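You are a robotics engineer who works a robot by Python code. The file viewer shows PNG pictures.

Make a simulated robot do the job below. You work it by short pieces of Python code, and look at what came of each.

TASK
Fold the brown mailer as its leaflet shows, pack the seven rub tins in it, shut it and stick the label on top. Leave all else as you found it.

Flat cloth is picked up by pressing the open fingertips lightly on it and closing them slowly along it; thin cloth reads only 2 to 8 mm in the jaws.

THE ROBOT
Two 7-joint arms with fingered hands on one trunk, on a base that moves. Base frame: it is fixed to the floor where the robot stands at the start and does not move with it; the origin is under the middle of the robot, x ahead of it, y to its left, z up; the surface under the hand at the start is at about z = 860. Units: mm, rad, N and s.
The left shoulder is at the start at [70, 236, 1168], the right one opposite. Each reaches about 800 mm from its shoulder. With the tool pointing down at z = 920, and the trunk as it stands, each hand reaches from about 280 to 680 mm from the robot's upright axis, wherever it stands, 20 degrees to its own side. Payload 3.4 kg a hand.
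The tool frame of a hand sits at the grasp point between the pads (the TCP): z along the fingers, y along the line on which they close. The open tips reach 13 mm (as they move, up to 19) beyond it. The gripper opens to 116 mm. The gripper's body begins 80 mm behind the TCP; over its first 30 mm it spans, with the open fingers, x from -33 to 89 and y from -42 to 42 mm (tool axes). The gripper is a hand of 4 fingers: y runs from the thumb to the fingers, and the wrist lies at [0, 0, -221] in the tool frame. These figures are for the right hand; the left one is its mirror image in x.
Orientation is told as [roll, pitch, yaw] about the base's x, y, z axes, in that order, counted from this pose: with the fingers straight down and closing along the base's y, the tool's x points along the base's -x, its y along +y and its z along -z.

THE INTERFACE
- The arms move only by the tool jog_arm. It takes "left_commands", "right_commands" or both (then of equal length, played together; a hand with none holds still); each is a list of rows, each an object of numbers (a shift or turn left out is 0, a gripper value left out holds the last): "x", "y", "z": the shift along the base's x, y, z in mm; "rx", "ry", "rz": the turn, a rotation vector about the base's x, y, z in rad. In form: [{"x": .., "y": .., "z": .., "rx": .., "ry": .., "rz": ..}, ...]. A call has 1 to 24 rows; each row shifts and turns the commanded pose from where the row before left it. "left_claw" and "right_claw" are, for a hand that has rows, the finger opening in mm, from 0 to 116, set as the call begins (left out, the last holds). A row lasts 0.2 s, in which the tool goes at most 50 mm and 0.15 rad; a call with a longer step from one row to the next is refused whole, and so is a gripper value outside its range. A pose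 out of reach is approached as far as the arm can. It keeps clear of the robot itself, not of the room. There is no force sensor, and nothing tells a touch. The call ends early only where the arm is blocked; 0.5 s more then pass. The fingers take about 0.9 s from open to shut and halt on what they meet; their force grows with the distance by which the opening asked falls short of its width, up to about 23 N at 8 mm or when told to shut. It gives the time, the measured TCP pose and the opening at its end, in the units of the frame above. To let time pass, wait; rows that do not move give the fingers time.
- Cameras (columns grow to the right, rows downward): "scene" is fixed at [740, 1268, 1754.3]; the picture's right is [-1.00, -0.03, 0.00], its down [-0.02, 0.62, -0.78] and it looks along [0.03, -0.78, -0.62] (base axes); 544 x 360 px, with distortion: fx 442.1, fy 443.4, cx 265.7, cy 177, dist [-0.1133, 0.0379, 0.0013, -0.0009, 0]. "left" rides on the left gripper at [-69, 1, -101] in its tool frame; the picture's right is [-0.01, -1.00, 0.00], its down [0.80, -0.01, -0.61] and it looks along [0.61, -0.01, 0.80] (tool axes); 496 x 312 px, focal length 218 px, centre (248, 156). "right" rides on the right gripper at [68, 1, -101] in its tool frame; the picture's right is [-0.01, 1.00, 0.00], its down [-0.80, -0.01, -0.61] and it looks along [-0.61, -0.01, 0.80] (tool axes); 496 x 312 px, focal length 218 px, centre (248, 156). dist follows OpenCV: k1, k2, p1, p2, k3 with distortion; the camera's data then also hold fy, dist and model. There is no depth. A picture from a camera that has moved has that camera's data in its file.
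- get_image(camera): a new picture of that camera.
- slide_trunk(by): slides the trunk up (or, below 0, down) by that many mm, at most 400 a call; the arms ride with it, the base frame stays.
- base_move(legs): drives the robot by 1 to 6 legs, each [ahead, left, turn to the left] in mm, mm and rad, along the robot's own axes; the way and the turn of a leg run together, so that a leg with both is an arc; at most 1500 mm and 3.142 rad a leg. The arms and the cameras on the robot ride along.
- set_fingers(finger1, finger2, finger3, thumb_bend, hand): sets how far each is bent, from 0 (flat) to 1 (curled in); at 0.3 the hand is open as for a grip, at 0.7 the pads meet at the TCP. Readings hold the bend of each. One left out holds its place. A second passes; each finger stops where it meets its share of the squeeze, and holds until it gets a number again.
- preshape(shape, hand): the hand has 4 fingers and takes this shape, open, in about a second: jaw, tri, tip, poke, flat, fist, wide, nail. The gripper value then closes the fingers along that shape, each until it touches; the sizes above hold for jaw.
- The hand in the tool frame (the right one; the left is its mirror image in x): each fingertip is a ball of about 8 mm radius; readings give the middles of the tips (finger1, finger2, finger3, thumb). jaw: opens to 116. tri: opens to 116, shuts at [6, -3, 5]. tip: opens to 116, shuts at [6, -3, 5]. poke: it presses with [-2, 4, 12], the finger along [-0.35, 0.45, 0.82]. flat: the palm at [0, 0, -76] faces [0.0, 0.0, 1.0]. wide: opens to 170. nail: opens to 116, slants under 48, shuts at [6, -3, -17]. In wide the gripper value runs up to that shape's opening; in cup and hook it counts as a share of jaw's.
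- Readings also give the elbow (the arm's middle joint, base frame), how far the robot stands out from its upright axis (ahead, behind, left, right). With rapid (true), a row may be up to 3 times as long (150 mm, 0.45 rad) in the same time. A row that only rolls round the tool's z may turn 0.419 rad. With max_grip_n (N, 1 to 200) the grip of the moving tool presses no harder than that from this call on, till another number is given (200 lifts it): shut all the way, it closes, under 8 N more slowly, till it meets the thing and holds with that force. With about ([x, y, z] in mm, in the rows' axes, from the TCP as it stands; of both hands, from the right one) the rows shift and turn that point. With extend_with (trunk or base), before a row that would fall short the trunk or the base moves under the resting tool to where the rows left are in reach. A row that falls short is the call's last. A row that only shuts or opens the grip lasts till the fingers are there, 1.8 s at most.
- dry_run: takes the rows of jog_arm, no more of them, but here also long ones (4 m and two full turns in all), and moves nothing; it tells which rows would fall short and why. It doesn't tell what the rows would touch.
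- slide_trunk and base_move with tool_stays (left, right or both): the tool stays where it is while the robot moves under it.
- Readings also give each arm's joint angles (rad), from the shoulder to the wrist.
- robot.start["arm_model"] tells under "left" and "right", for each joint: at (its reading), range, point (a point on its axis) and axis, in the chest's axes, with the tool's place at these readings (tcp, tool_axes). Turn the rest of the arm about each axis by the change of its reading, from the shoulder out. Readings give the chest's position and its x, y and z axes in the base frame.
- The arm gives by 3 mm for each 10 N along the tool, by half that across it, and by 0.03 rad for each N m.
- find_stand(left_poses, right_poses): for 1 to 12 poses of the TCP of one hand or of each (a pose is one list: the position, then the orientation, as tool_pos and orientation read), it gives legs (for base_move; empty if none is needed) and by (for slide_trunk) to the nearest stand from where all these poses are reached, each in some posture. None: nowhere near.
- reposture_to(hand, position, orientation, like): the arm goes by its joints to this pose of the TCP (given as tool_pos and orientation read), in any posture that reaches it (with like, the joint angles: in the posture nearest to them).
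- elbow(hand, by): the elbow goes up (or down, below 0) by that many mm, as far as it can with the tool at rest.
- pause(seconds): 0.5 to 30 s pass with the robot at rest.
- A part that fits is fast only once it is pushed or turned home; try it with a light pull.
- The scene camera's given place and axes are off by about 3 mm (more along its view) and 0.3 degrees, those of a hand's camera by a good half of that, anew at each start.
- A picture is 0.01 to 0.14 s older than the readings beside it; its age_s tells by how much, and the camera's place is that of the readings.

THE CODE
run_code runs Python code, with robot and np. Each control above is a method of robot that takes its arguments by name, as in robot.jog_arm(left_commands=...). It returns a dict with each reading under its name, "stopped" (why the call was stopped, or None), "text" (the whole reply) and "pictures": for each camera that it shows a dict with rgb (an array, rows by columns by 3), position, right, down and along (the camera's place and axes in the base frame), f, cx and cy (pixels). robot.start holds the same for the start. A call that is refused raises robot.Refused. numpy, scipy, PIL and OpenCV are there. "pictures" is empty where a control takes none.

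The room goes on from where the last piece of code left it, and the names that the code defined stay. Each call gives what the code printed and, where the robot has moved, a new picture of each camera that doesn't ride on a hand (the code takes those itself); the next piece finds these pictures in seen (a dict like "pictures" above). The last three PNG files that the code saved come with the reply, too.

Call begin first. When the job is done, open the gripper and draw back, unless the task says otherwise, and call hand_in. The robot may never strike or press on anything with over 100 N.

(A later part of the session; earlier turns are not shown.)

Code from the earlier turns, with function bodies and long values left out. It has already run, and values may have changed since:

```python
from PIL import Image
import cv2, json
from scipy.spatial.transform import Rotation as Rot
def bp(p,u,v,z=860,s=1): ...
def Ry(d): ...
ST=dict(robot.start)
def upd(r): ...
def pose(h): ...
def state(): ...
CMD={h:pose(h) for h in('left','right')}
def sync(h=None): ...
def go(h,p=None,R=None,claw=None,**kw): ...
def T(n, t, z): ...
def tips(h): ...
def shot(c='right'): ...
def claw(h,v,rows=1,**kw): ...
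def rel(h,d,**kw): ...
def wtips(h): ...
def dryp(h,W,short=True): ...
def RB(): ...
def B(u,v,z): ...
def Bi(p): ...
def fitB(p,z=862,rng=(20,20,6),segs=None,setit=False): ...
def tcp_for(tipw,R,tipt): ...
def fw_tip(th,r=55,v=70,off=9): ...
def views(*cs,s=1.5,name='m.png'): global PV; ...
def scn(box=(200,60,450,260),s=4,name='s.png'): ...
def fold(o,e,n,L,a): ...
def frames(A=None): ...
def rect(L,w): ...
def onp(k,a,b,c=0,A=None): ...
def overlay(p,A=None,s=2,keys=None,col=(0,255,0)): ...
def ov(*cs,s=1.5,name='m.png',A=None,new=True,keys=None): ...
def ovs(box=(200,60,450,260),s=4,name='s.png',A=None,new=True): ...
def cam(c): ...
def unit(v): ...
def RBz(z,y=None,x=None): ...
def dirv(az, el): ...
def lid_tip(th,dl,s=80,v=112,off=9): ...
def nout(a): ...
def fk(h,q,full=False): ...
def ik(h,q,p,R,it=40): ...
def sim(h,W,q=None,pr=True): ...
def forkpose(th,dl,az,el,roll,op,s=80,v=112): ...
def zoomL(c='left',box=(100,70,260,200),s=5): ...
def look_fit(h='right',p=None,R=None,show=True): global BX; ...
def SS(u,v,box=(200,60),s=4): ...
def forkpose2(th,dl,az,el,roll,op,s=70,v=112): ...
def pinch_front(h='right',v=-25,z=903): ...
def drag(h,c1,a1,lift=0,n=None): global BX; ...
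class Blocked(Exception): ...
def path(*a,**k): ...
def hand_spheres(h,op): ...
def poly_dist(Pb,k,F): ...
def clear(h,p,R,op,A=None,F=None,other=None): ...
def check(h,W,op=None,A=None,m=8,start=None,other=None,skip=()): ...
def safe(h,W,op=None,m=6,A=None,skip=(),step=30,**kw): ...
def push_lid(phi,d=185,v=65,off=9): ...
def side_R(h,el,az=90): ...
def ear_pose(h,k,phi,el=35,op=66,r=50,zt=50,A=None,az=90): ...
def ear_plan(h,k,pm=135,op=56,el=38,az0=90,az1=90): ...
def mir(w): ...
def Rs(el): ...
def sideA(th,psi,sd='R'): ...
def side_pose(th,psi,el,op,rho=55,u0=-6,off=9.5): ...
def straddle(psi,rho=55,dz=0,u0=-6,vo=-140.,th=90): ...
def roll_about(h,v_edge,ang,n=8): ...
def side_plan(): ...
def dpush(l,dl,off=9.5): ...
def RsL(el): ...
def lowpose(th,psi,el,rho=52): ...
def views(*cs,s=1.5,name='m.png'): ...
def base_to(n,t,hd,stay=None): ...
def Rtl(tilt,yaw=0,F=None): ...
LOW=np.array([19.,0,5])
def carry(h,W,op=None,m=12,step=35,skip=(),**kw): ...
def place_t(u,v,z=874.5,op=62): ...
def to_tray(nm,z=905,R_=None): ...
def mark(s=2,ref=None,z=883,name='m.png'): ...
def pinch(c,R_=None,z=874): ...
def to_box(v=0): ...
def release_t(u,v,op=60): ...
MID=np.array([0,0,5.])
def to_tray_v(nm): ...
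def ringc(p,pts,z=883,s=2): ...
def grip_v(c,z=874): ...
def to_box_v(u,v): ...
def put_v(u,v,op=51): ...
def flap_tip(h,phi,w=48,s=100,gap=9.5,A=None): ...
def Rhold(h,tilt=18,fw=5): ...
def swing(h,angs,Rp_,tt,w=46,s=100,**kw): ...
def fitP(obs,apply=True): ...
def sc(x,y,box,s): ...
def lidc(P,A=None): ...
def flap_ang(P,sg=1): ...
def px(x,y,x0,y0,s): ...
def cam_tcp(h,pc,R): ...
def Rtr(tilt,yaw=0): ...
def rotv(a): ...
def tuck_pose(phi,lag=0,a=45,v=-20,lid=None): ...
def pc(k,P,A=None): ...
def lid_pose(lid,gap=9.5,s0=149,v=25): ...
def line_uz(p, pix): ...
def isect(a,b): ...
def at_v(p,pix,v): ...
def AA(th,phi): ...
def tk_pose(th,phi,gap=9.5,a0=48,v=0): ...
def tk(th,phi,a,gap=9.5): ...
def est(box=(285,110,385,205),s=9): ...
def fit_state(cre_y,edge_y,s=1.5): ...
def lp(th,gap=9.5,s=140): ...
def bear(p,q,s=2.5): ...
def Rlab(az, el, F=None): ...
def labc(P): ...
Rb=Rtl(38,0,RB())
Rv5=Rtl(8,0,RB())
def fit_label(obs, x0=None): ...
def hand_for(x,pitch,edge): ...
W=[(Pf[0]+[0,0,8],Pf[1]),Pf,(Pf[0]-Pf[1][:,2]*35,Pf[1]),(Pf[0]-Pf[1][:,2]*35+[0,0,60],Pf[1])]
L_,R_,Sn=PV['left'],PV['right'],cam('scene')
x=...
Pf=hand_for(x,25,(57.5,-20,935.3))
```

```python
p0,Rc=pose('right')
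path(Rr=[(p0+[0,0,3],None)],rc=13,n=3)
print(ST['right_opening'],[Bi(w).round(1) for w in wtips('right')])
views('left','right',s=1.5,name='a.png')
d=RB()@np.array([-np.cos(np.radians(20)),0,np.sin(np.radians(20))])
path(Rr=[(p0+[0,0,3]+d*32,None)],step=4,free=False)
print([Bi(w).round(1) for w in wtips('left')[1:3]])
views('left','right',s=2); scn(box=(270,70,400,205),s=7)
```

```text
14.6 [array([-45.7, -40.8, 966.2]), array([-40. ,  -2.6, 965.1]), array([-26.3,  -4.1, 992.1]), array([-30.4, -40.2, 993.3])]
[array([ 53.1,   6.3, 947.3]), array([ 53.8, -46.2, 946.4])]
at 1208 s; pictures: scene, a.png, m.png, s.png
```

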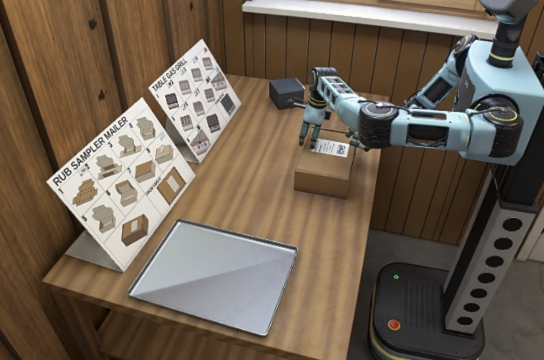

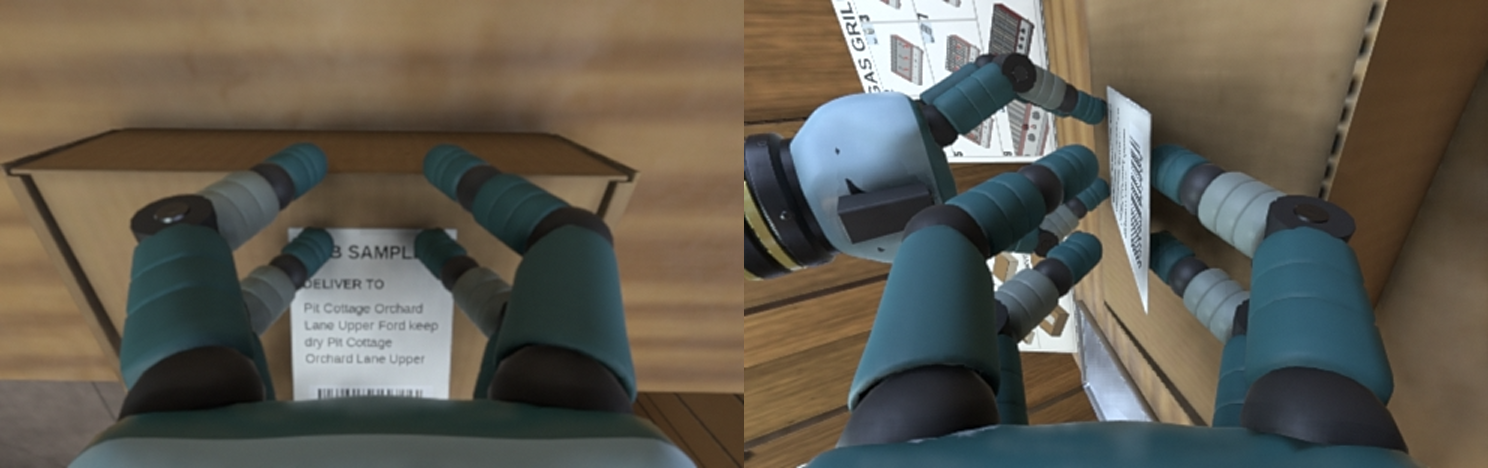

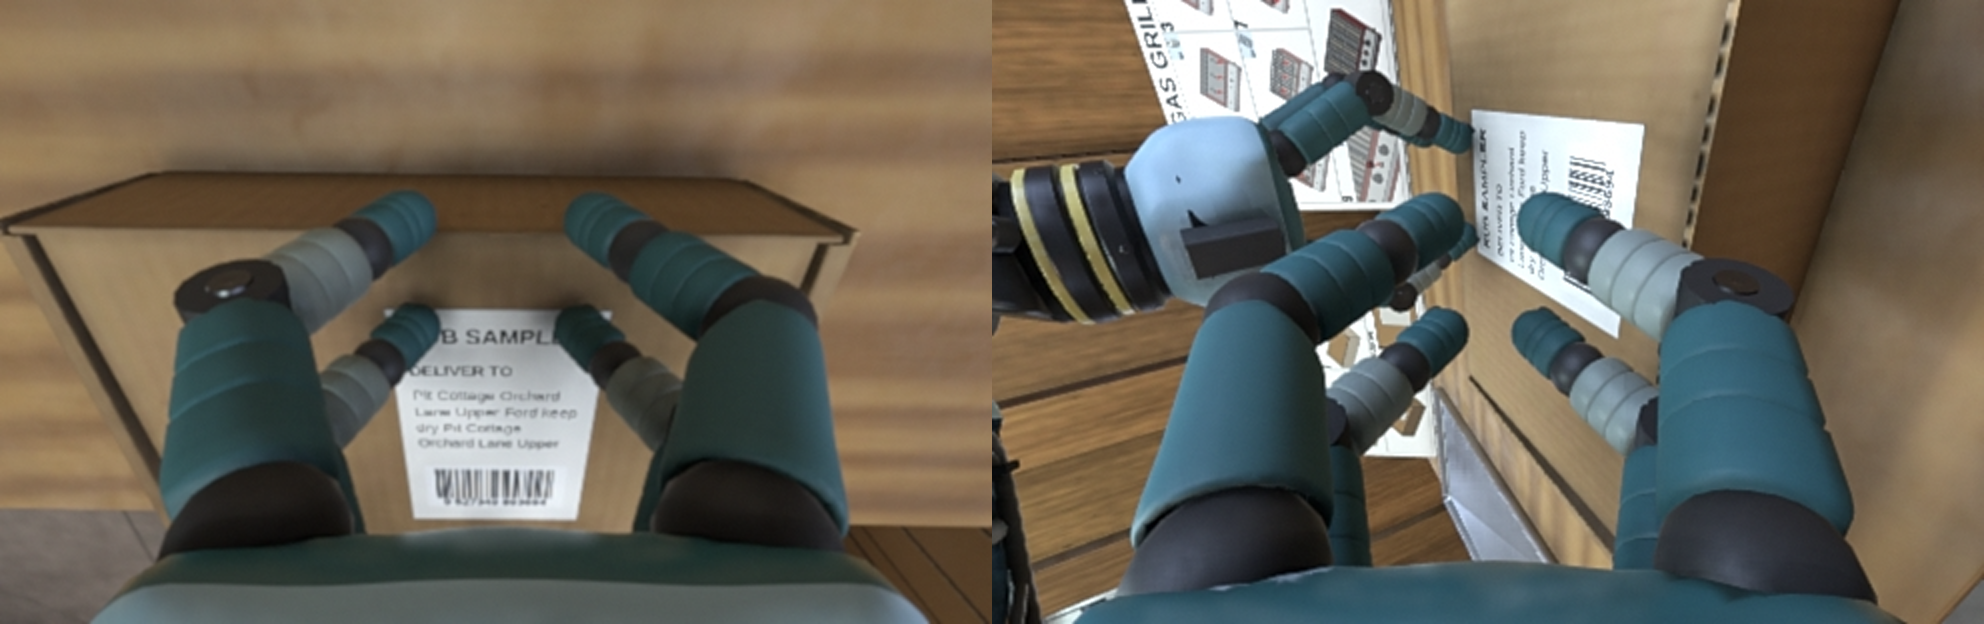

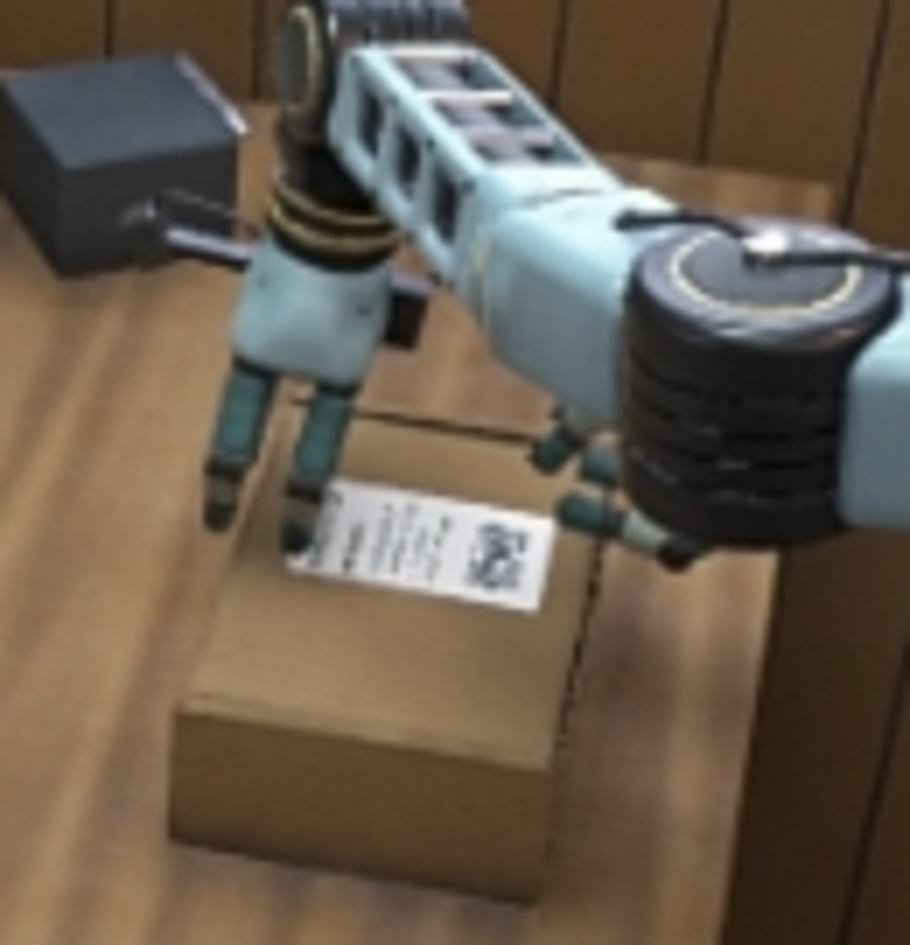

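```python
go('left',tcp_for(B(54,-20,956),Rv5,LOW),Rv5,step=3,free=False)
go('left',tcp_for(B(54,0,1010),Rv5,LOW),Rv5,step=20)
p0,Rc=pose('right')
W=[(p0+[0,0,25],Rc),(B(-20,-130,1020),Rlab(-6,30,RB())),(B(75,-240,1020),Rlab(0,30,RB())),(T(570,-300,1040),Rlab(0,35))]
sim('right',W)
carry('right',W,op=15,m=10,step=25)
state(); views('left',s=2)
```

```text
left err [ 0.2 -3.9 -3.5] 0.004
[0.49, 0.13, -1.28, 2.2, -0.65, -1.99, -2.07] err 0.000 elb [-265. -258.  979.] wr [-260.   12. 1121.]
[0.54, 0.63, -1.06, 2.44, -0.22, -1.77, -1.95] err 0.000 elb [-264. -390. 1022.] wr [-211. -110. 1131.]
[0.55, 1.07, -0.79, 2.27, 0.22, -1.17, -2.0] err 0.000 elb [-301. -481. 1102.] wr [-117. -240. 1131.]
[0.66, 1.21, -0.73, 2.12, 0.58, -1.02, -2.2] err 0.000 elb [-307. -499. 1140.] wr [ -75. -304. 1167.]
left [ 640.8   86.3 1015. ] [  0.   -8.  -14.3] open 33.6 q [1.59, 0.18, -1.54, 1.26, -1.69, 1.54, -0.52] elb [496.9, 381.2, 1221.7]
right [ 601.9 -206.9 1040.1] [-55.2  -0.1  77.3] open 11.9 q [0.31, 0.92, -0.28, 2.14, 0.5, -1.18, -2.48] elb [153.4, -266.6, 1062.1]
t 1213.9 base [107.2, 203.1, -0.221] chest [107.6, 203.8, 1217.1]
at 1214 s; pictures: scene, m.png
```

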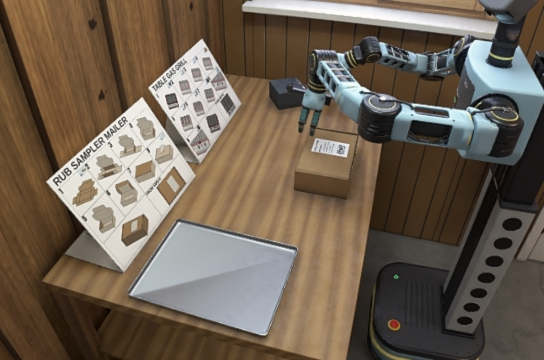

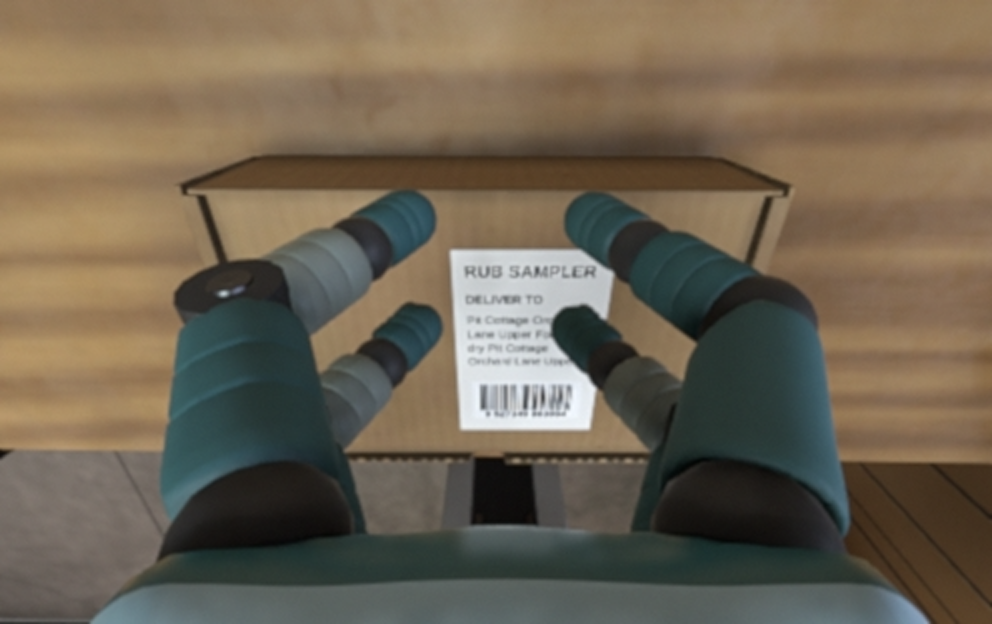

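```python
Rv2=Rtl(2,0,RB())
def press(u,v,z0=951,dmax=5.5,zmin=930):
    carry('left',[(tcp_for(B(u,v,975),Rv2,MID),Rv2),(tcp_for(B(u,v,z0),Rv2,MID),Rv2)],op=ST['left_opening'],m=1,step=12,fine=True)
    z=z0
    while z>zmin:
        z-=2; path(L=[(tcp_for(B(u,v,z),Rv2,MID),Rv2)],free=False,quiet=True)
        e=pose('left')[0][2]-CMD['left'][0][2]; print(z,round(e,1),wtips('left')[:,2].round(1))
        if e>dmax: break
    upd(robot.pause(seconds=1.5))
def unpress():
    p=CMD['left'][0]; path(L=[(p+[0,0,14],None)],step=4,free=False,quiet=True); rel('left',[0,0,25],step=15)
press(28,-20)
views('left',s=1.5); scn(box=(285,110,385,205),s=9)
unpress()
```

```text
949 -0.3 [949.6 948.6 949.1 949.2]
947 -0.4 [947.5 946.6 946.9 947. ]
945 1.4 [947.3 946.4 946.7 946.8]
943 3.2 [947.1 946.1 946.6 946.7]
941 4.9 [946.9 946.  946.2 946.6]
939 7.0 [946.6 946.  945.8 946.8]
at 1225 s; pictures: scene, m.png, s.png
```

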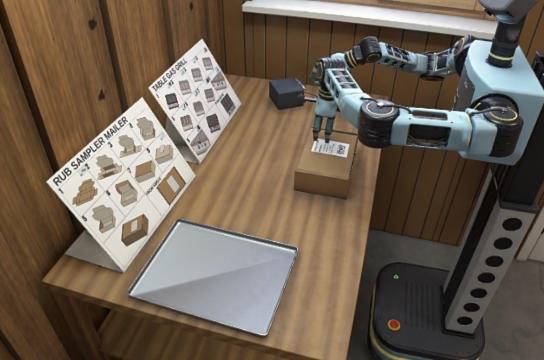

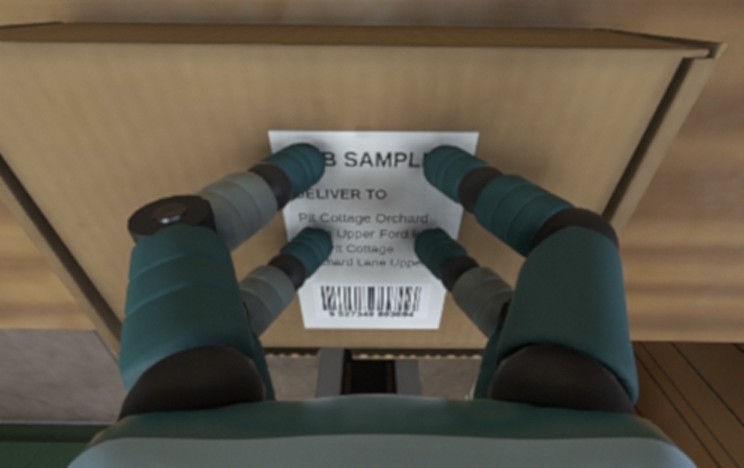

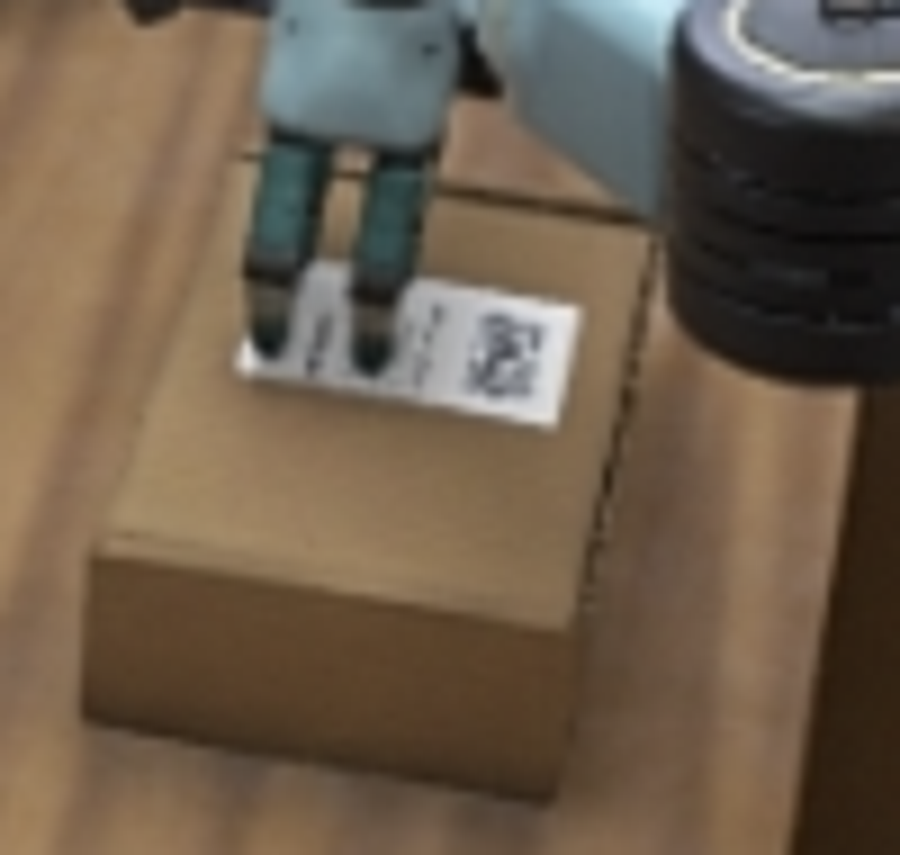

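```python
press(-27,-20,dmax=4.5); views('left',s=1.5,name='a.png'); unpress()
claw('left',5,rows=2)
press(0,-20,z0=953,dmax=4.5); unpress()
claw('left',116,rows=3)
carry('left',[(cam_tcp('left',B(0,-10,1135),Rb),Rb)],op=116,m=10,fine=True)
views('left',s=2.5); scn(box=(285,110,385,205),s=9)
```

```text
949 0.9 [950.5 949.9 949.7 950.1]
947 0.9 [948.5 947.9 947.7 948.1]
945 0.0 [945.5 945.  944.9 945.3]
943 1.4 [944.9 944.4 944.3 944.7]
941 3.1 [944.7 944.  945.  944.5]
939 4.9 [944.5 943.7 944.8 944.3]
951 1.6 [954.2 953.1 952.1 953.3]
949 0.1 [950.7 949.6 948.6 949.8]
947 0.2 [948.8 947.7 946.7 947.9]
945 0.2 [946.8 945.7 944.7 945.8]
943 2.1 [946.7 945.6 944.6 945.6]
941 4.0 [946.7 945.4 944.4 945.5]
939 6.6 [947.3 944.3 945.  946. ]
at 1249 s; pictures: scene, a.png, m.png, s.png
```

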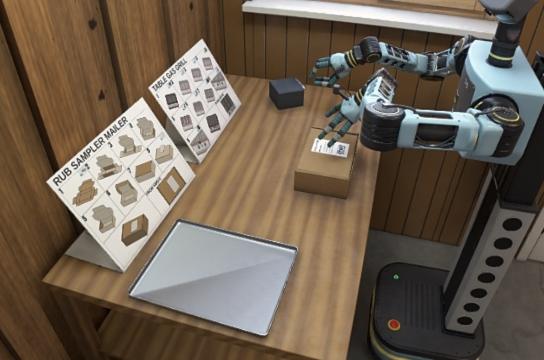

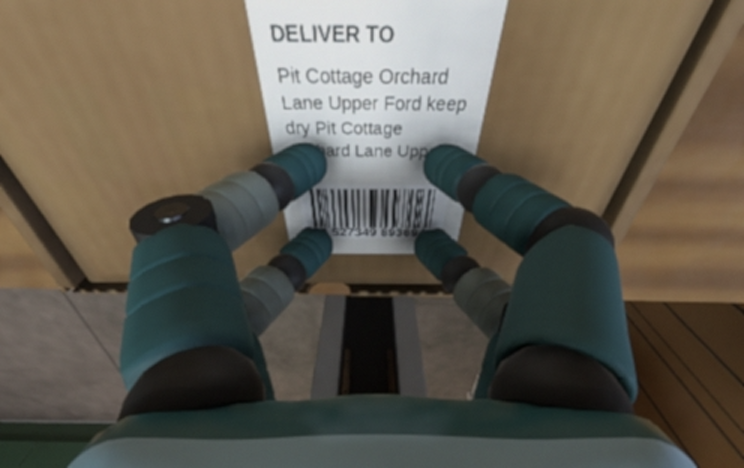

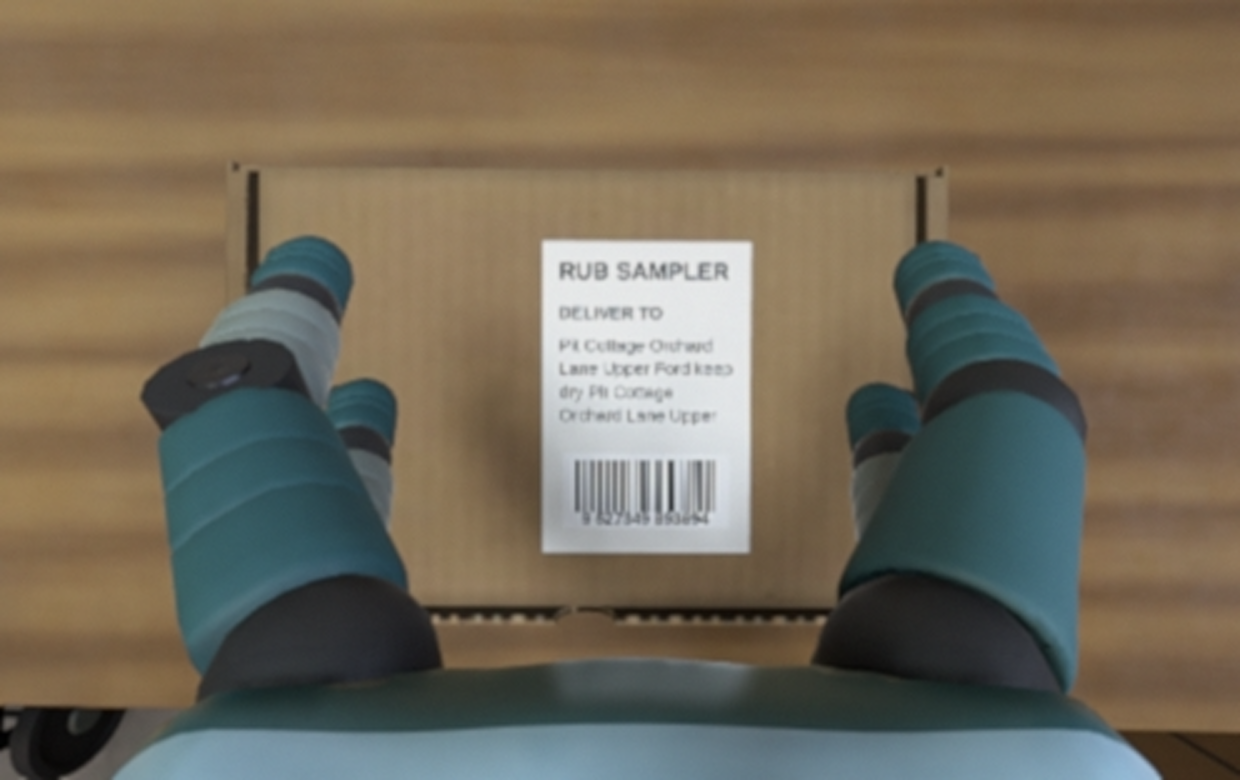

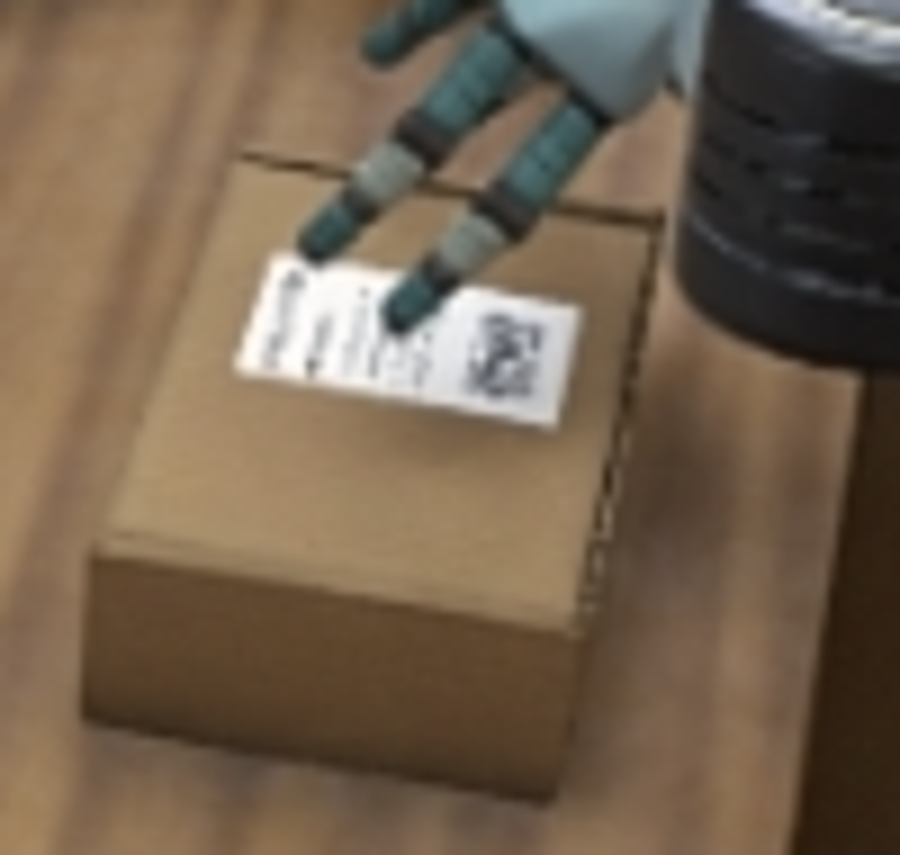

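```python
def label_meas():
    p=cam('left'); im=np.asarray(p['rgb']).astype(np.uint8); big=cv2.resize(im,None,fx=4,fy=4,interpolation=cv2.INTER_CUBIC)
    m=((big[...,2].astype(int)>150)&(np.abs(big[...,0].astype(int)-big[...,2])<25)).astype(np.uint8); m[980:]=0; m[:,:700]=0; m[:,1350:]=0
    m=cv2.morphologyEx(m,cv2.MORPH_CLOSE,np.ones((15,15),np.uint8))
    c=max(cv2.findContours(m,cv2.RETR_EXTERNAL,cv2.CHAIN_APPROX_NONE)[0],key=cv2.contourArea)[:,0]
    Pw=np.array([Bi(bp(p,u,v,937.5,4))[:2] for u,v in c[::4]],np.float32); r=cv2.minAreaRect(Pw)
    g=cv2.cvtColor(big,cv2.COLOR_RGB2GRAY).astype(float); out=[]
    for x0,x1 in [(360,470),(1420,1540)]:
        row=g[295:345,x0:x1].mean(0); out.append(Bi(bp(p,x0+row.argmin(),320,936,4))[1])
    print('label centre',np.round(r[0],1),'size',np.round(r[1],1),'ang',round(r[2],1),'side gaps v',np.round(out,1),'-> label v rel. box',round(r[0][1]-np.mean(out),1))
label_meas()
claw('left',34,rows=3)
press(0,-21,dmax=1.9)
p0=CMD['left'][0]
path(L=[(p0+RB()@np.array([0,9,0]),None)],step=2,free=False)
print([Bi(w).round(1) for w in wtips('left')])
unpress(); claw('left',116,rows=3)
carry('left',[(cam_tcp('left',B(0,-10,1135),Rb),Rb)],op=116,m=10,fine=True)
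label_meas(); views('left',s=2)
```

```text
label centre [  0.5 -21.4] size [112.8  76.2] ang 0.0 side gaps v [ 122.1 -121.1] -> label v rel. box -21.9
949 1.3 [950.7 951.2 949.6 950.1]
947 2.2 [949.5 950.  948.6 949. ]
[array([ 18.7,  13.4, 947.6]), array([-20.2,  14.1, 948.2]), array([-20. , -35.7, 946.7]), array([ 17.8, -35.4, 947.1])]
label centre [ -0.1 -20. ] size [111.6  75.7] ang 0.3 side gaps v [ 122.5 -118.9] -> label v rel. box -21.8
at 1266 s; pictures: scene, m.png
```

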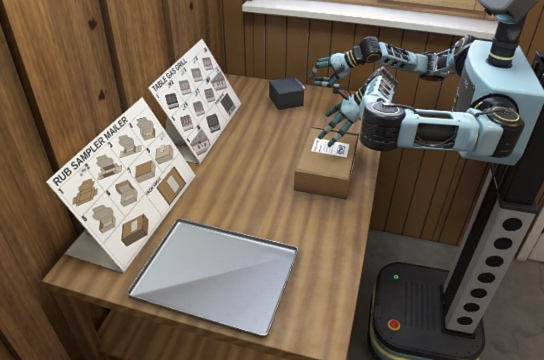

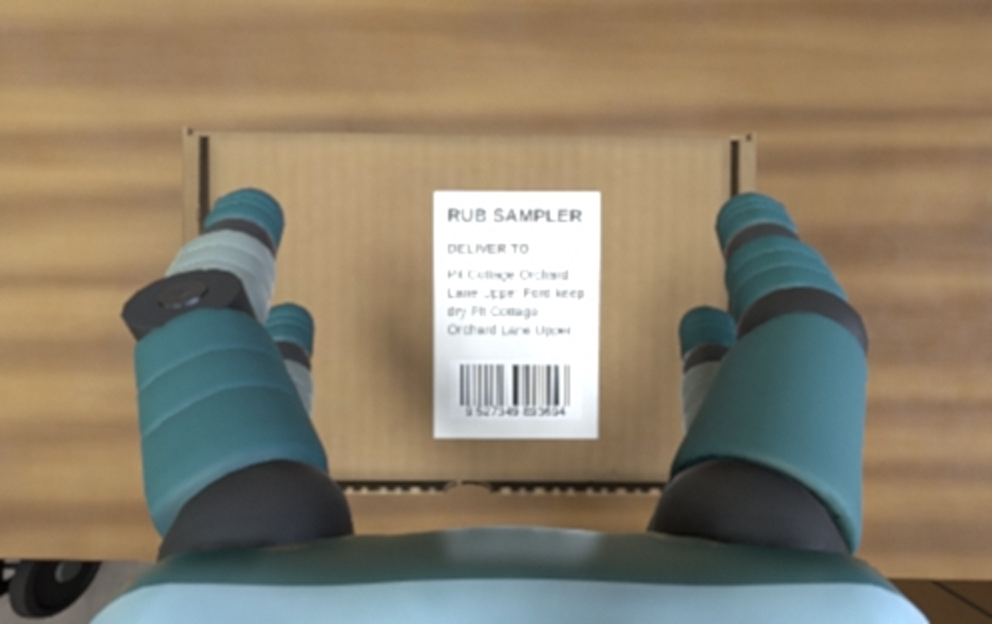

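```python
claw('left',34,rows=3)
press(0,-25,dmax=99,zmin=941.5)
p0=CMD['left'][0]
path(L=[(p0+RB()@np.array([0,12,0]),None)],step=2,free=False)
print([Bi(w).round(1) for w in wtips('left')],pose('left')[0]-CMD['left'][0])
unpress(); claw('left',116,rows=3)
carry('left',[(cam_tcp('left',B(0,-10,1135),Rb),Rb)],op=116,m=10,fine=True)
label_meas(); views('left',s=2)
```

```text
949 -0.4 [948.6 948.2 948.3 948.6]
947 1.4 [948.4 948.  948.1 948.4]
945 0.3 [945.3 944.9 945.  945.3]
943 2.0 [945.  944.6 944.6 944.9]
941 3.8 [944.8 944.4 945.8 944.7]
left err [-0.9 -1.3  4.4] 0.004
[array([ 18.5,  10. , 947.3]), array([-19.5,  10.5, 945.9]), array([-19.5, -36.5, 946. ]), array([ 19. , -39.8, 946.5])] [-0.9 -1.3  4.4]
label centre [  0.7 -20.5] size [112.2  75.9] ang 0.2 side gaps v [ 122.9 -119.6] -> label v rel. box -22.1
at 1283 s; pictures: scene, m.png
```

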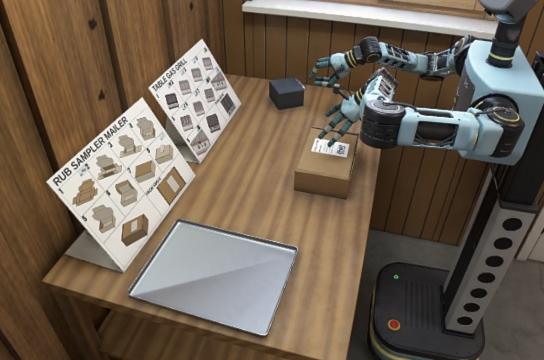

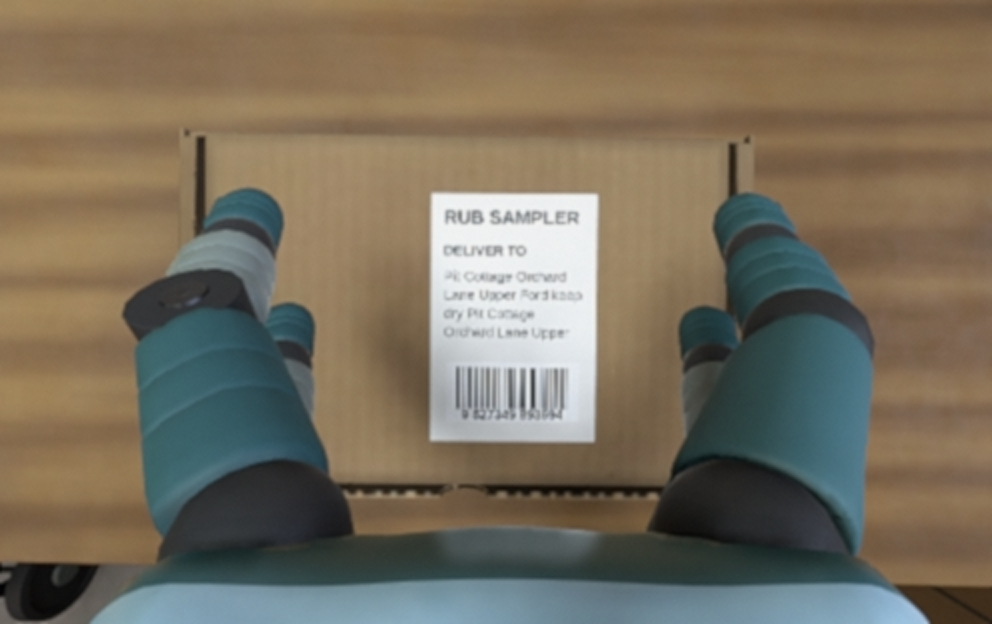

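```python
carry('left',[(B(20,130,1070),Rtl(30,0,RB())),(T(480,300,1100),Rtl(20,0))],op=116,m=15)
p0,Rc=pose('right')
carry('right',[(T(545,-310,1075),Rlab(0,42))],op=116,m=15)
claw('right',116,rows=4)
r=upd(robot.base_move(legs=[[-100,0,0]])); print(r['stopped']); sync()
upd(robot.pause(seconds=10))
state()
scn(box=(30,20,420,345),s=3,name='s.png'); scn(box=(285,110,385,205),s=9,name='a.png'); views('left','right',s=1.5)
a=np.asarray(robot.start['pictures']['scene']['rgb']).astype(np.uint8)
Image.fromarray(cv2.resize(a[20:345,30:420],None,fx=3,fy=3,interpolation=cv2.INTER_CUBIC)).save('m.png')
```

```text
None
left [ 545.   419.7 1099.8] [ -0.3 -19.8 -12.5] open 115.3 q [1.81, 1.3, -1.54, 2.04, -1.63, 1.52, -0.82] elb [280.8, 673.1, 1242.4]
right [ 475.8 -193.5 1074.6] [-47.7  -0.1  77.8] open 115.7 q [0.42, 1.0, -0.22, 2.17, 0.75, -1.38, -2.52] elb [62.0, -259.5, 1088.2]
t 1300.0 base [9.7, 227.3, -0.226] chest [10.3, 225.8, 1217.0]
at 1300 s; pictures: scene, s.png, a.png, m.png
```

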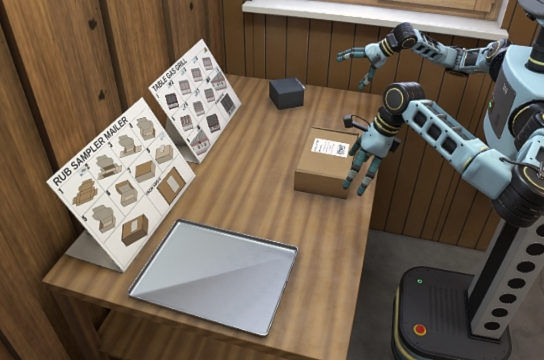

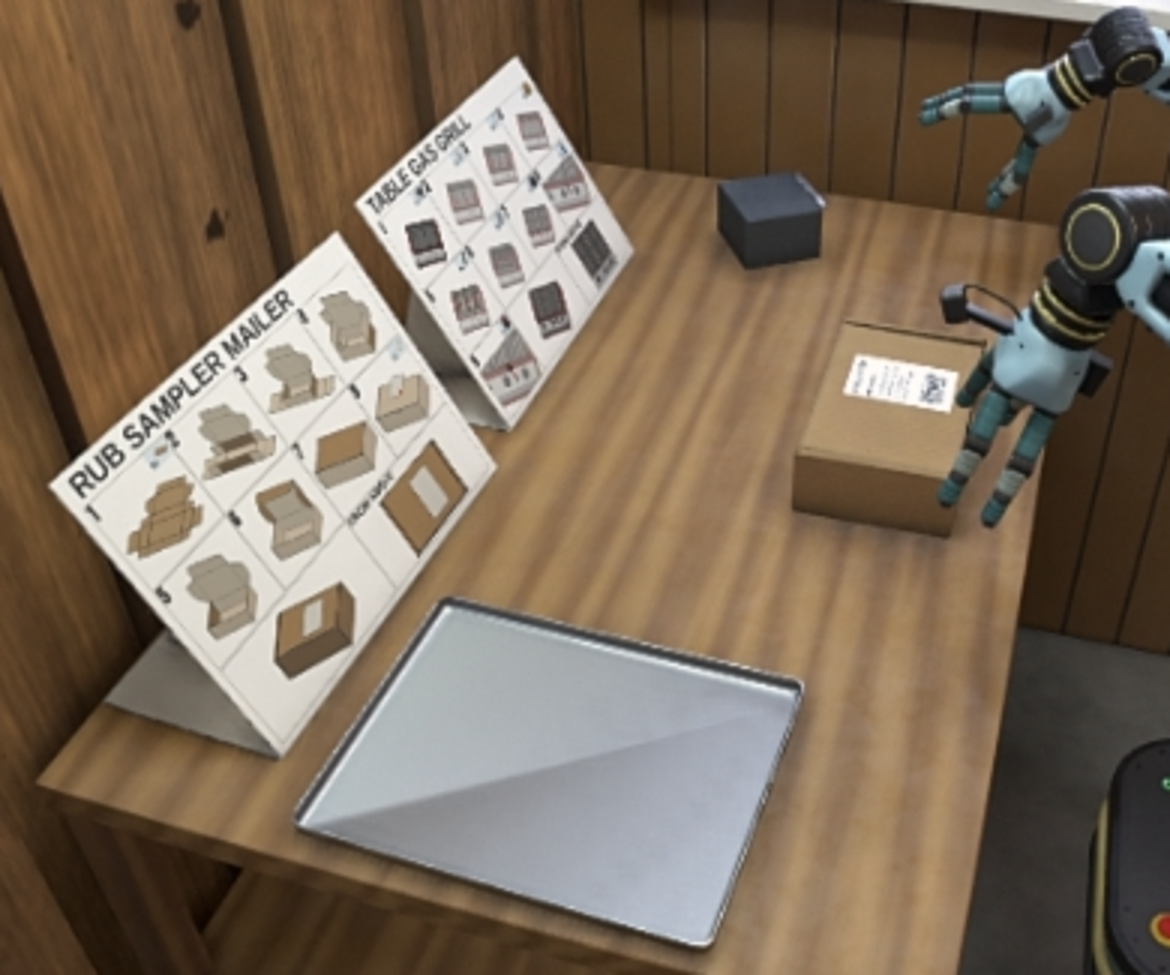

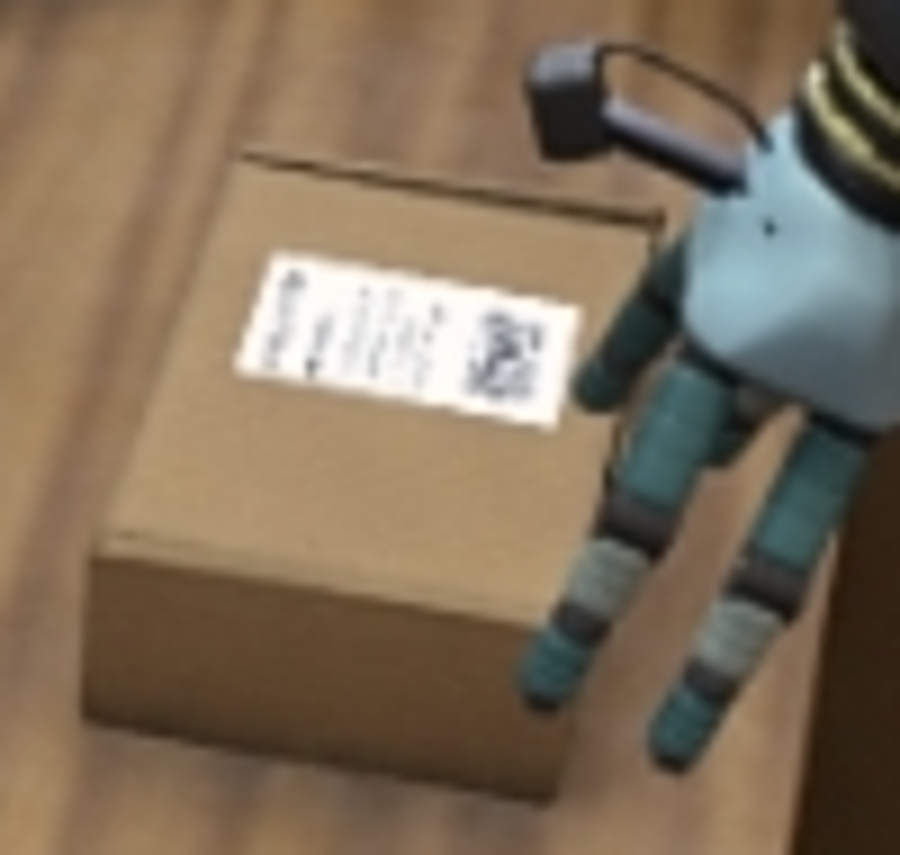

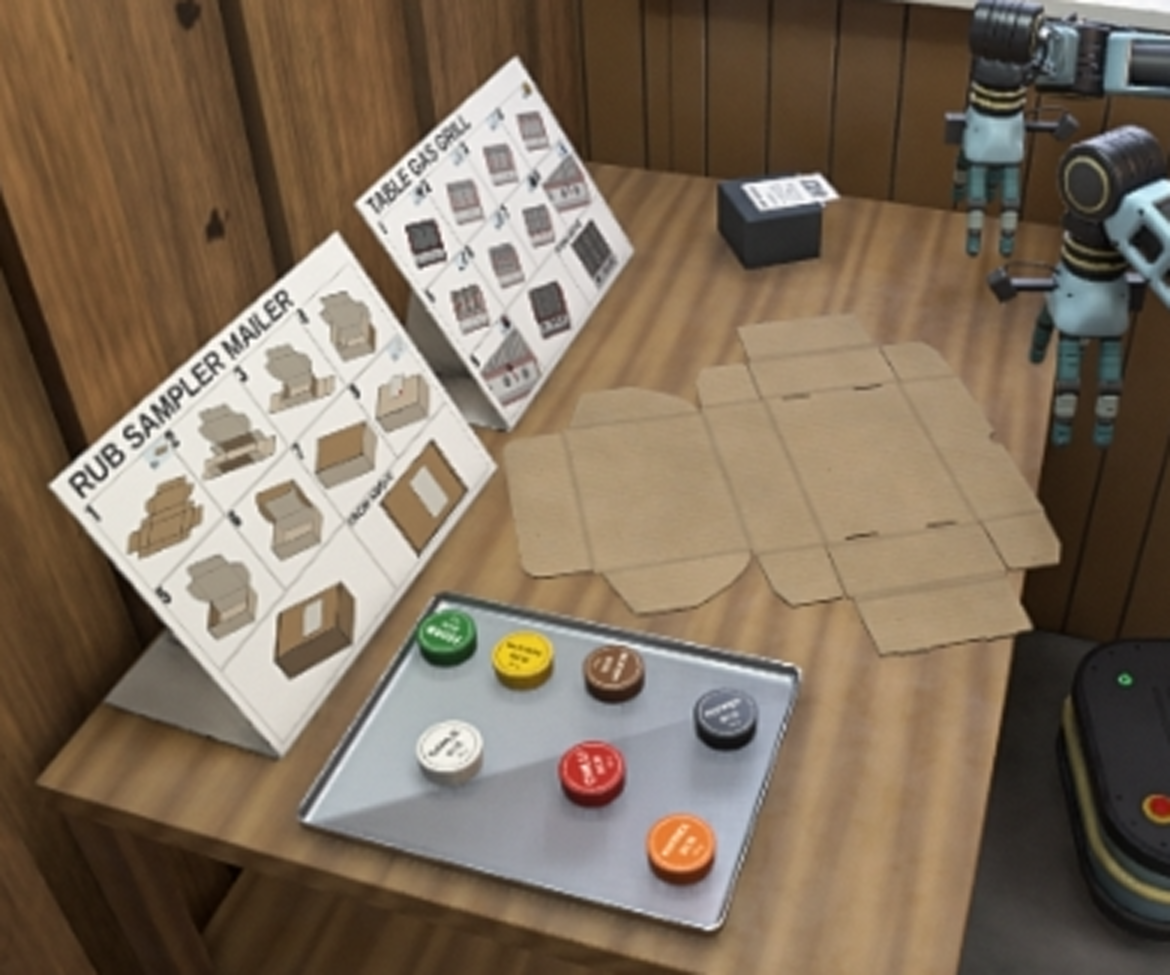

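Request:
hand_in()

```text
Handed in.
```

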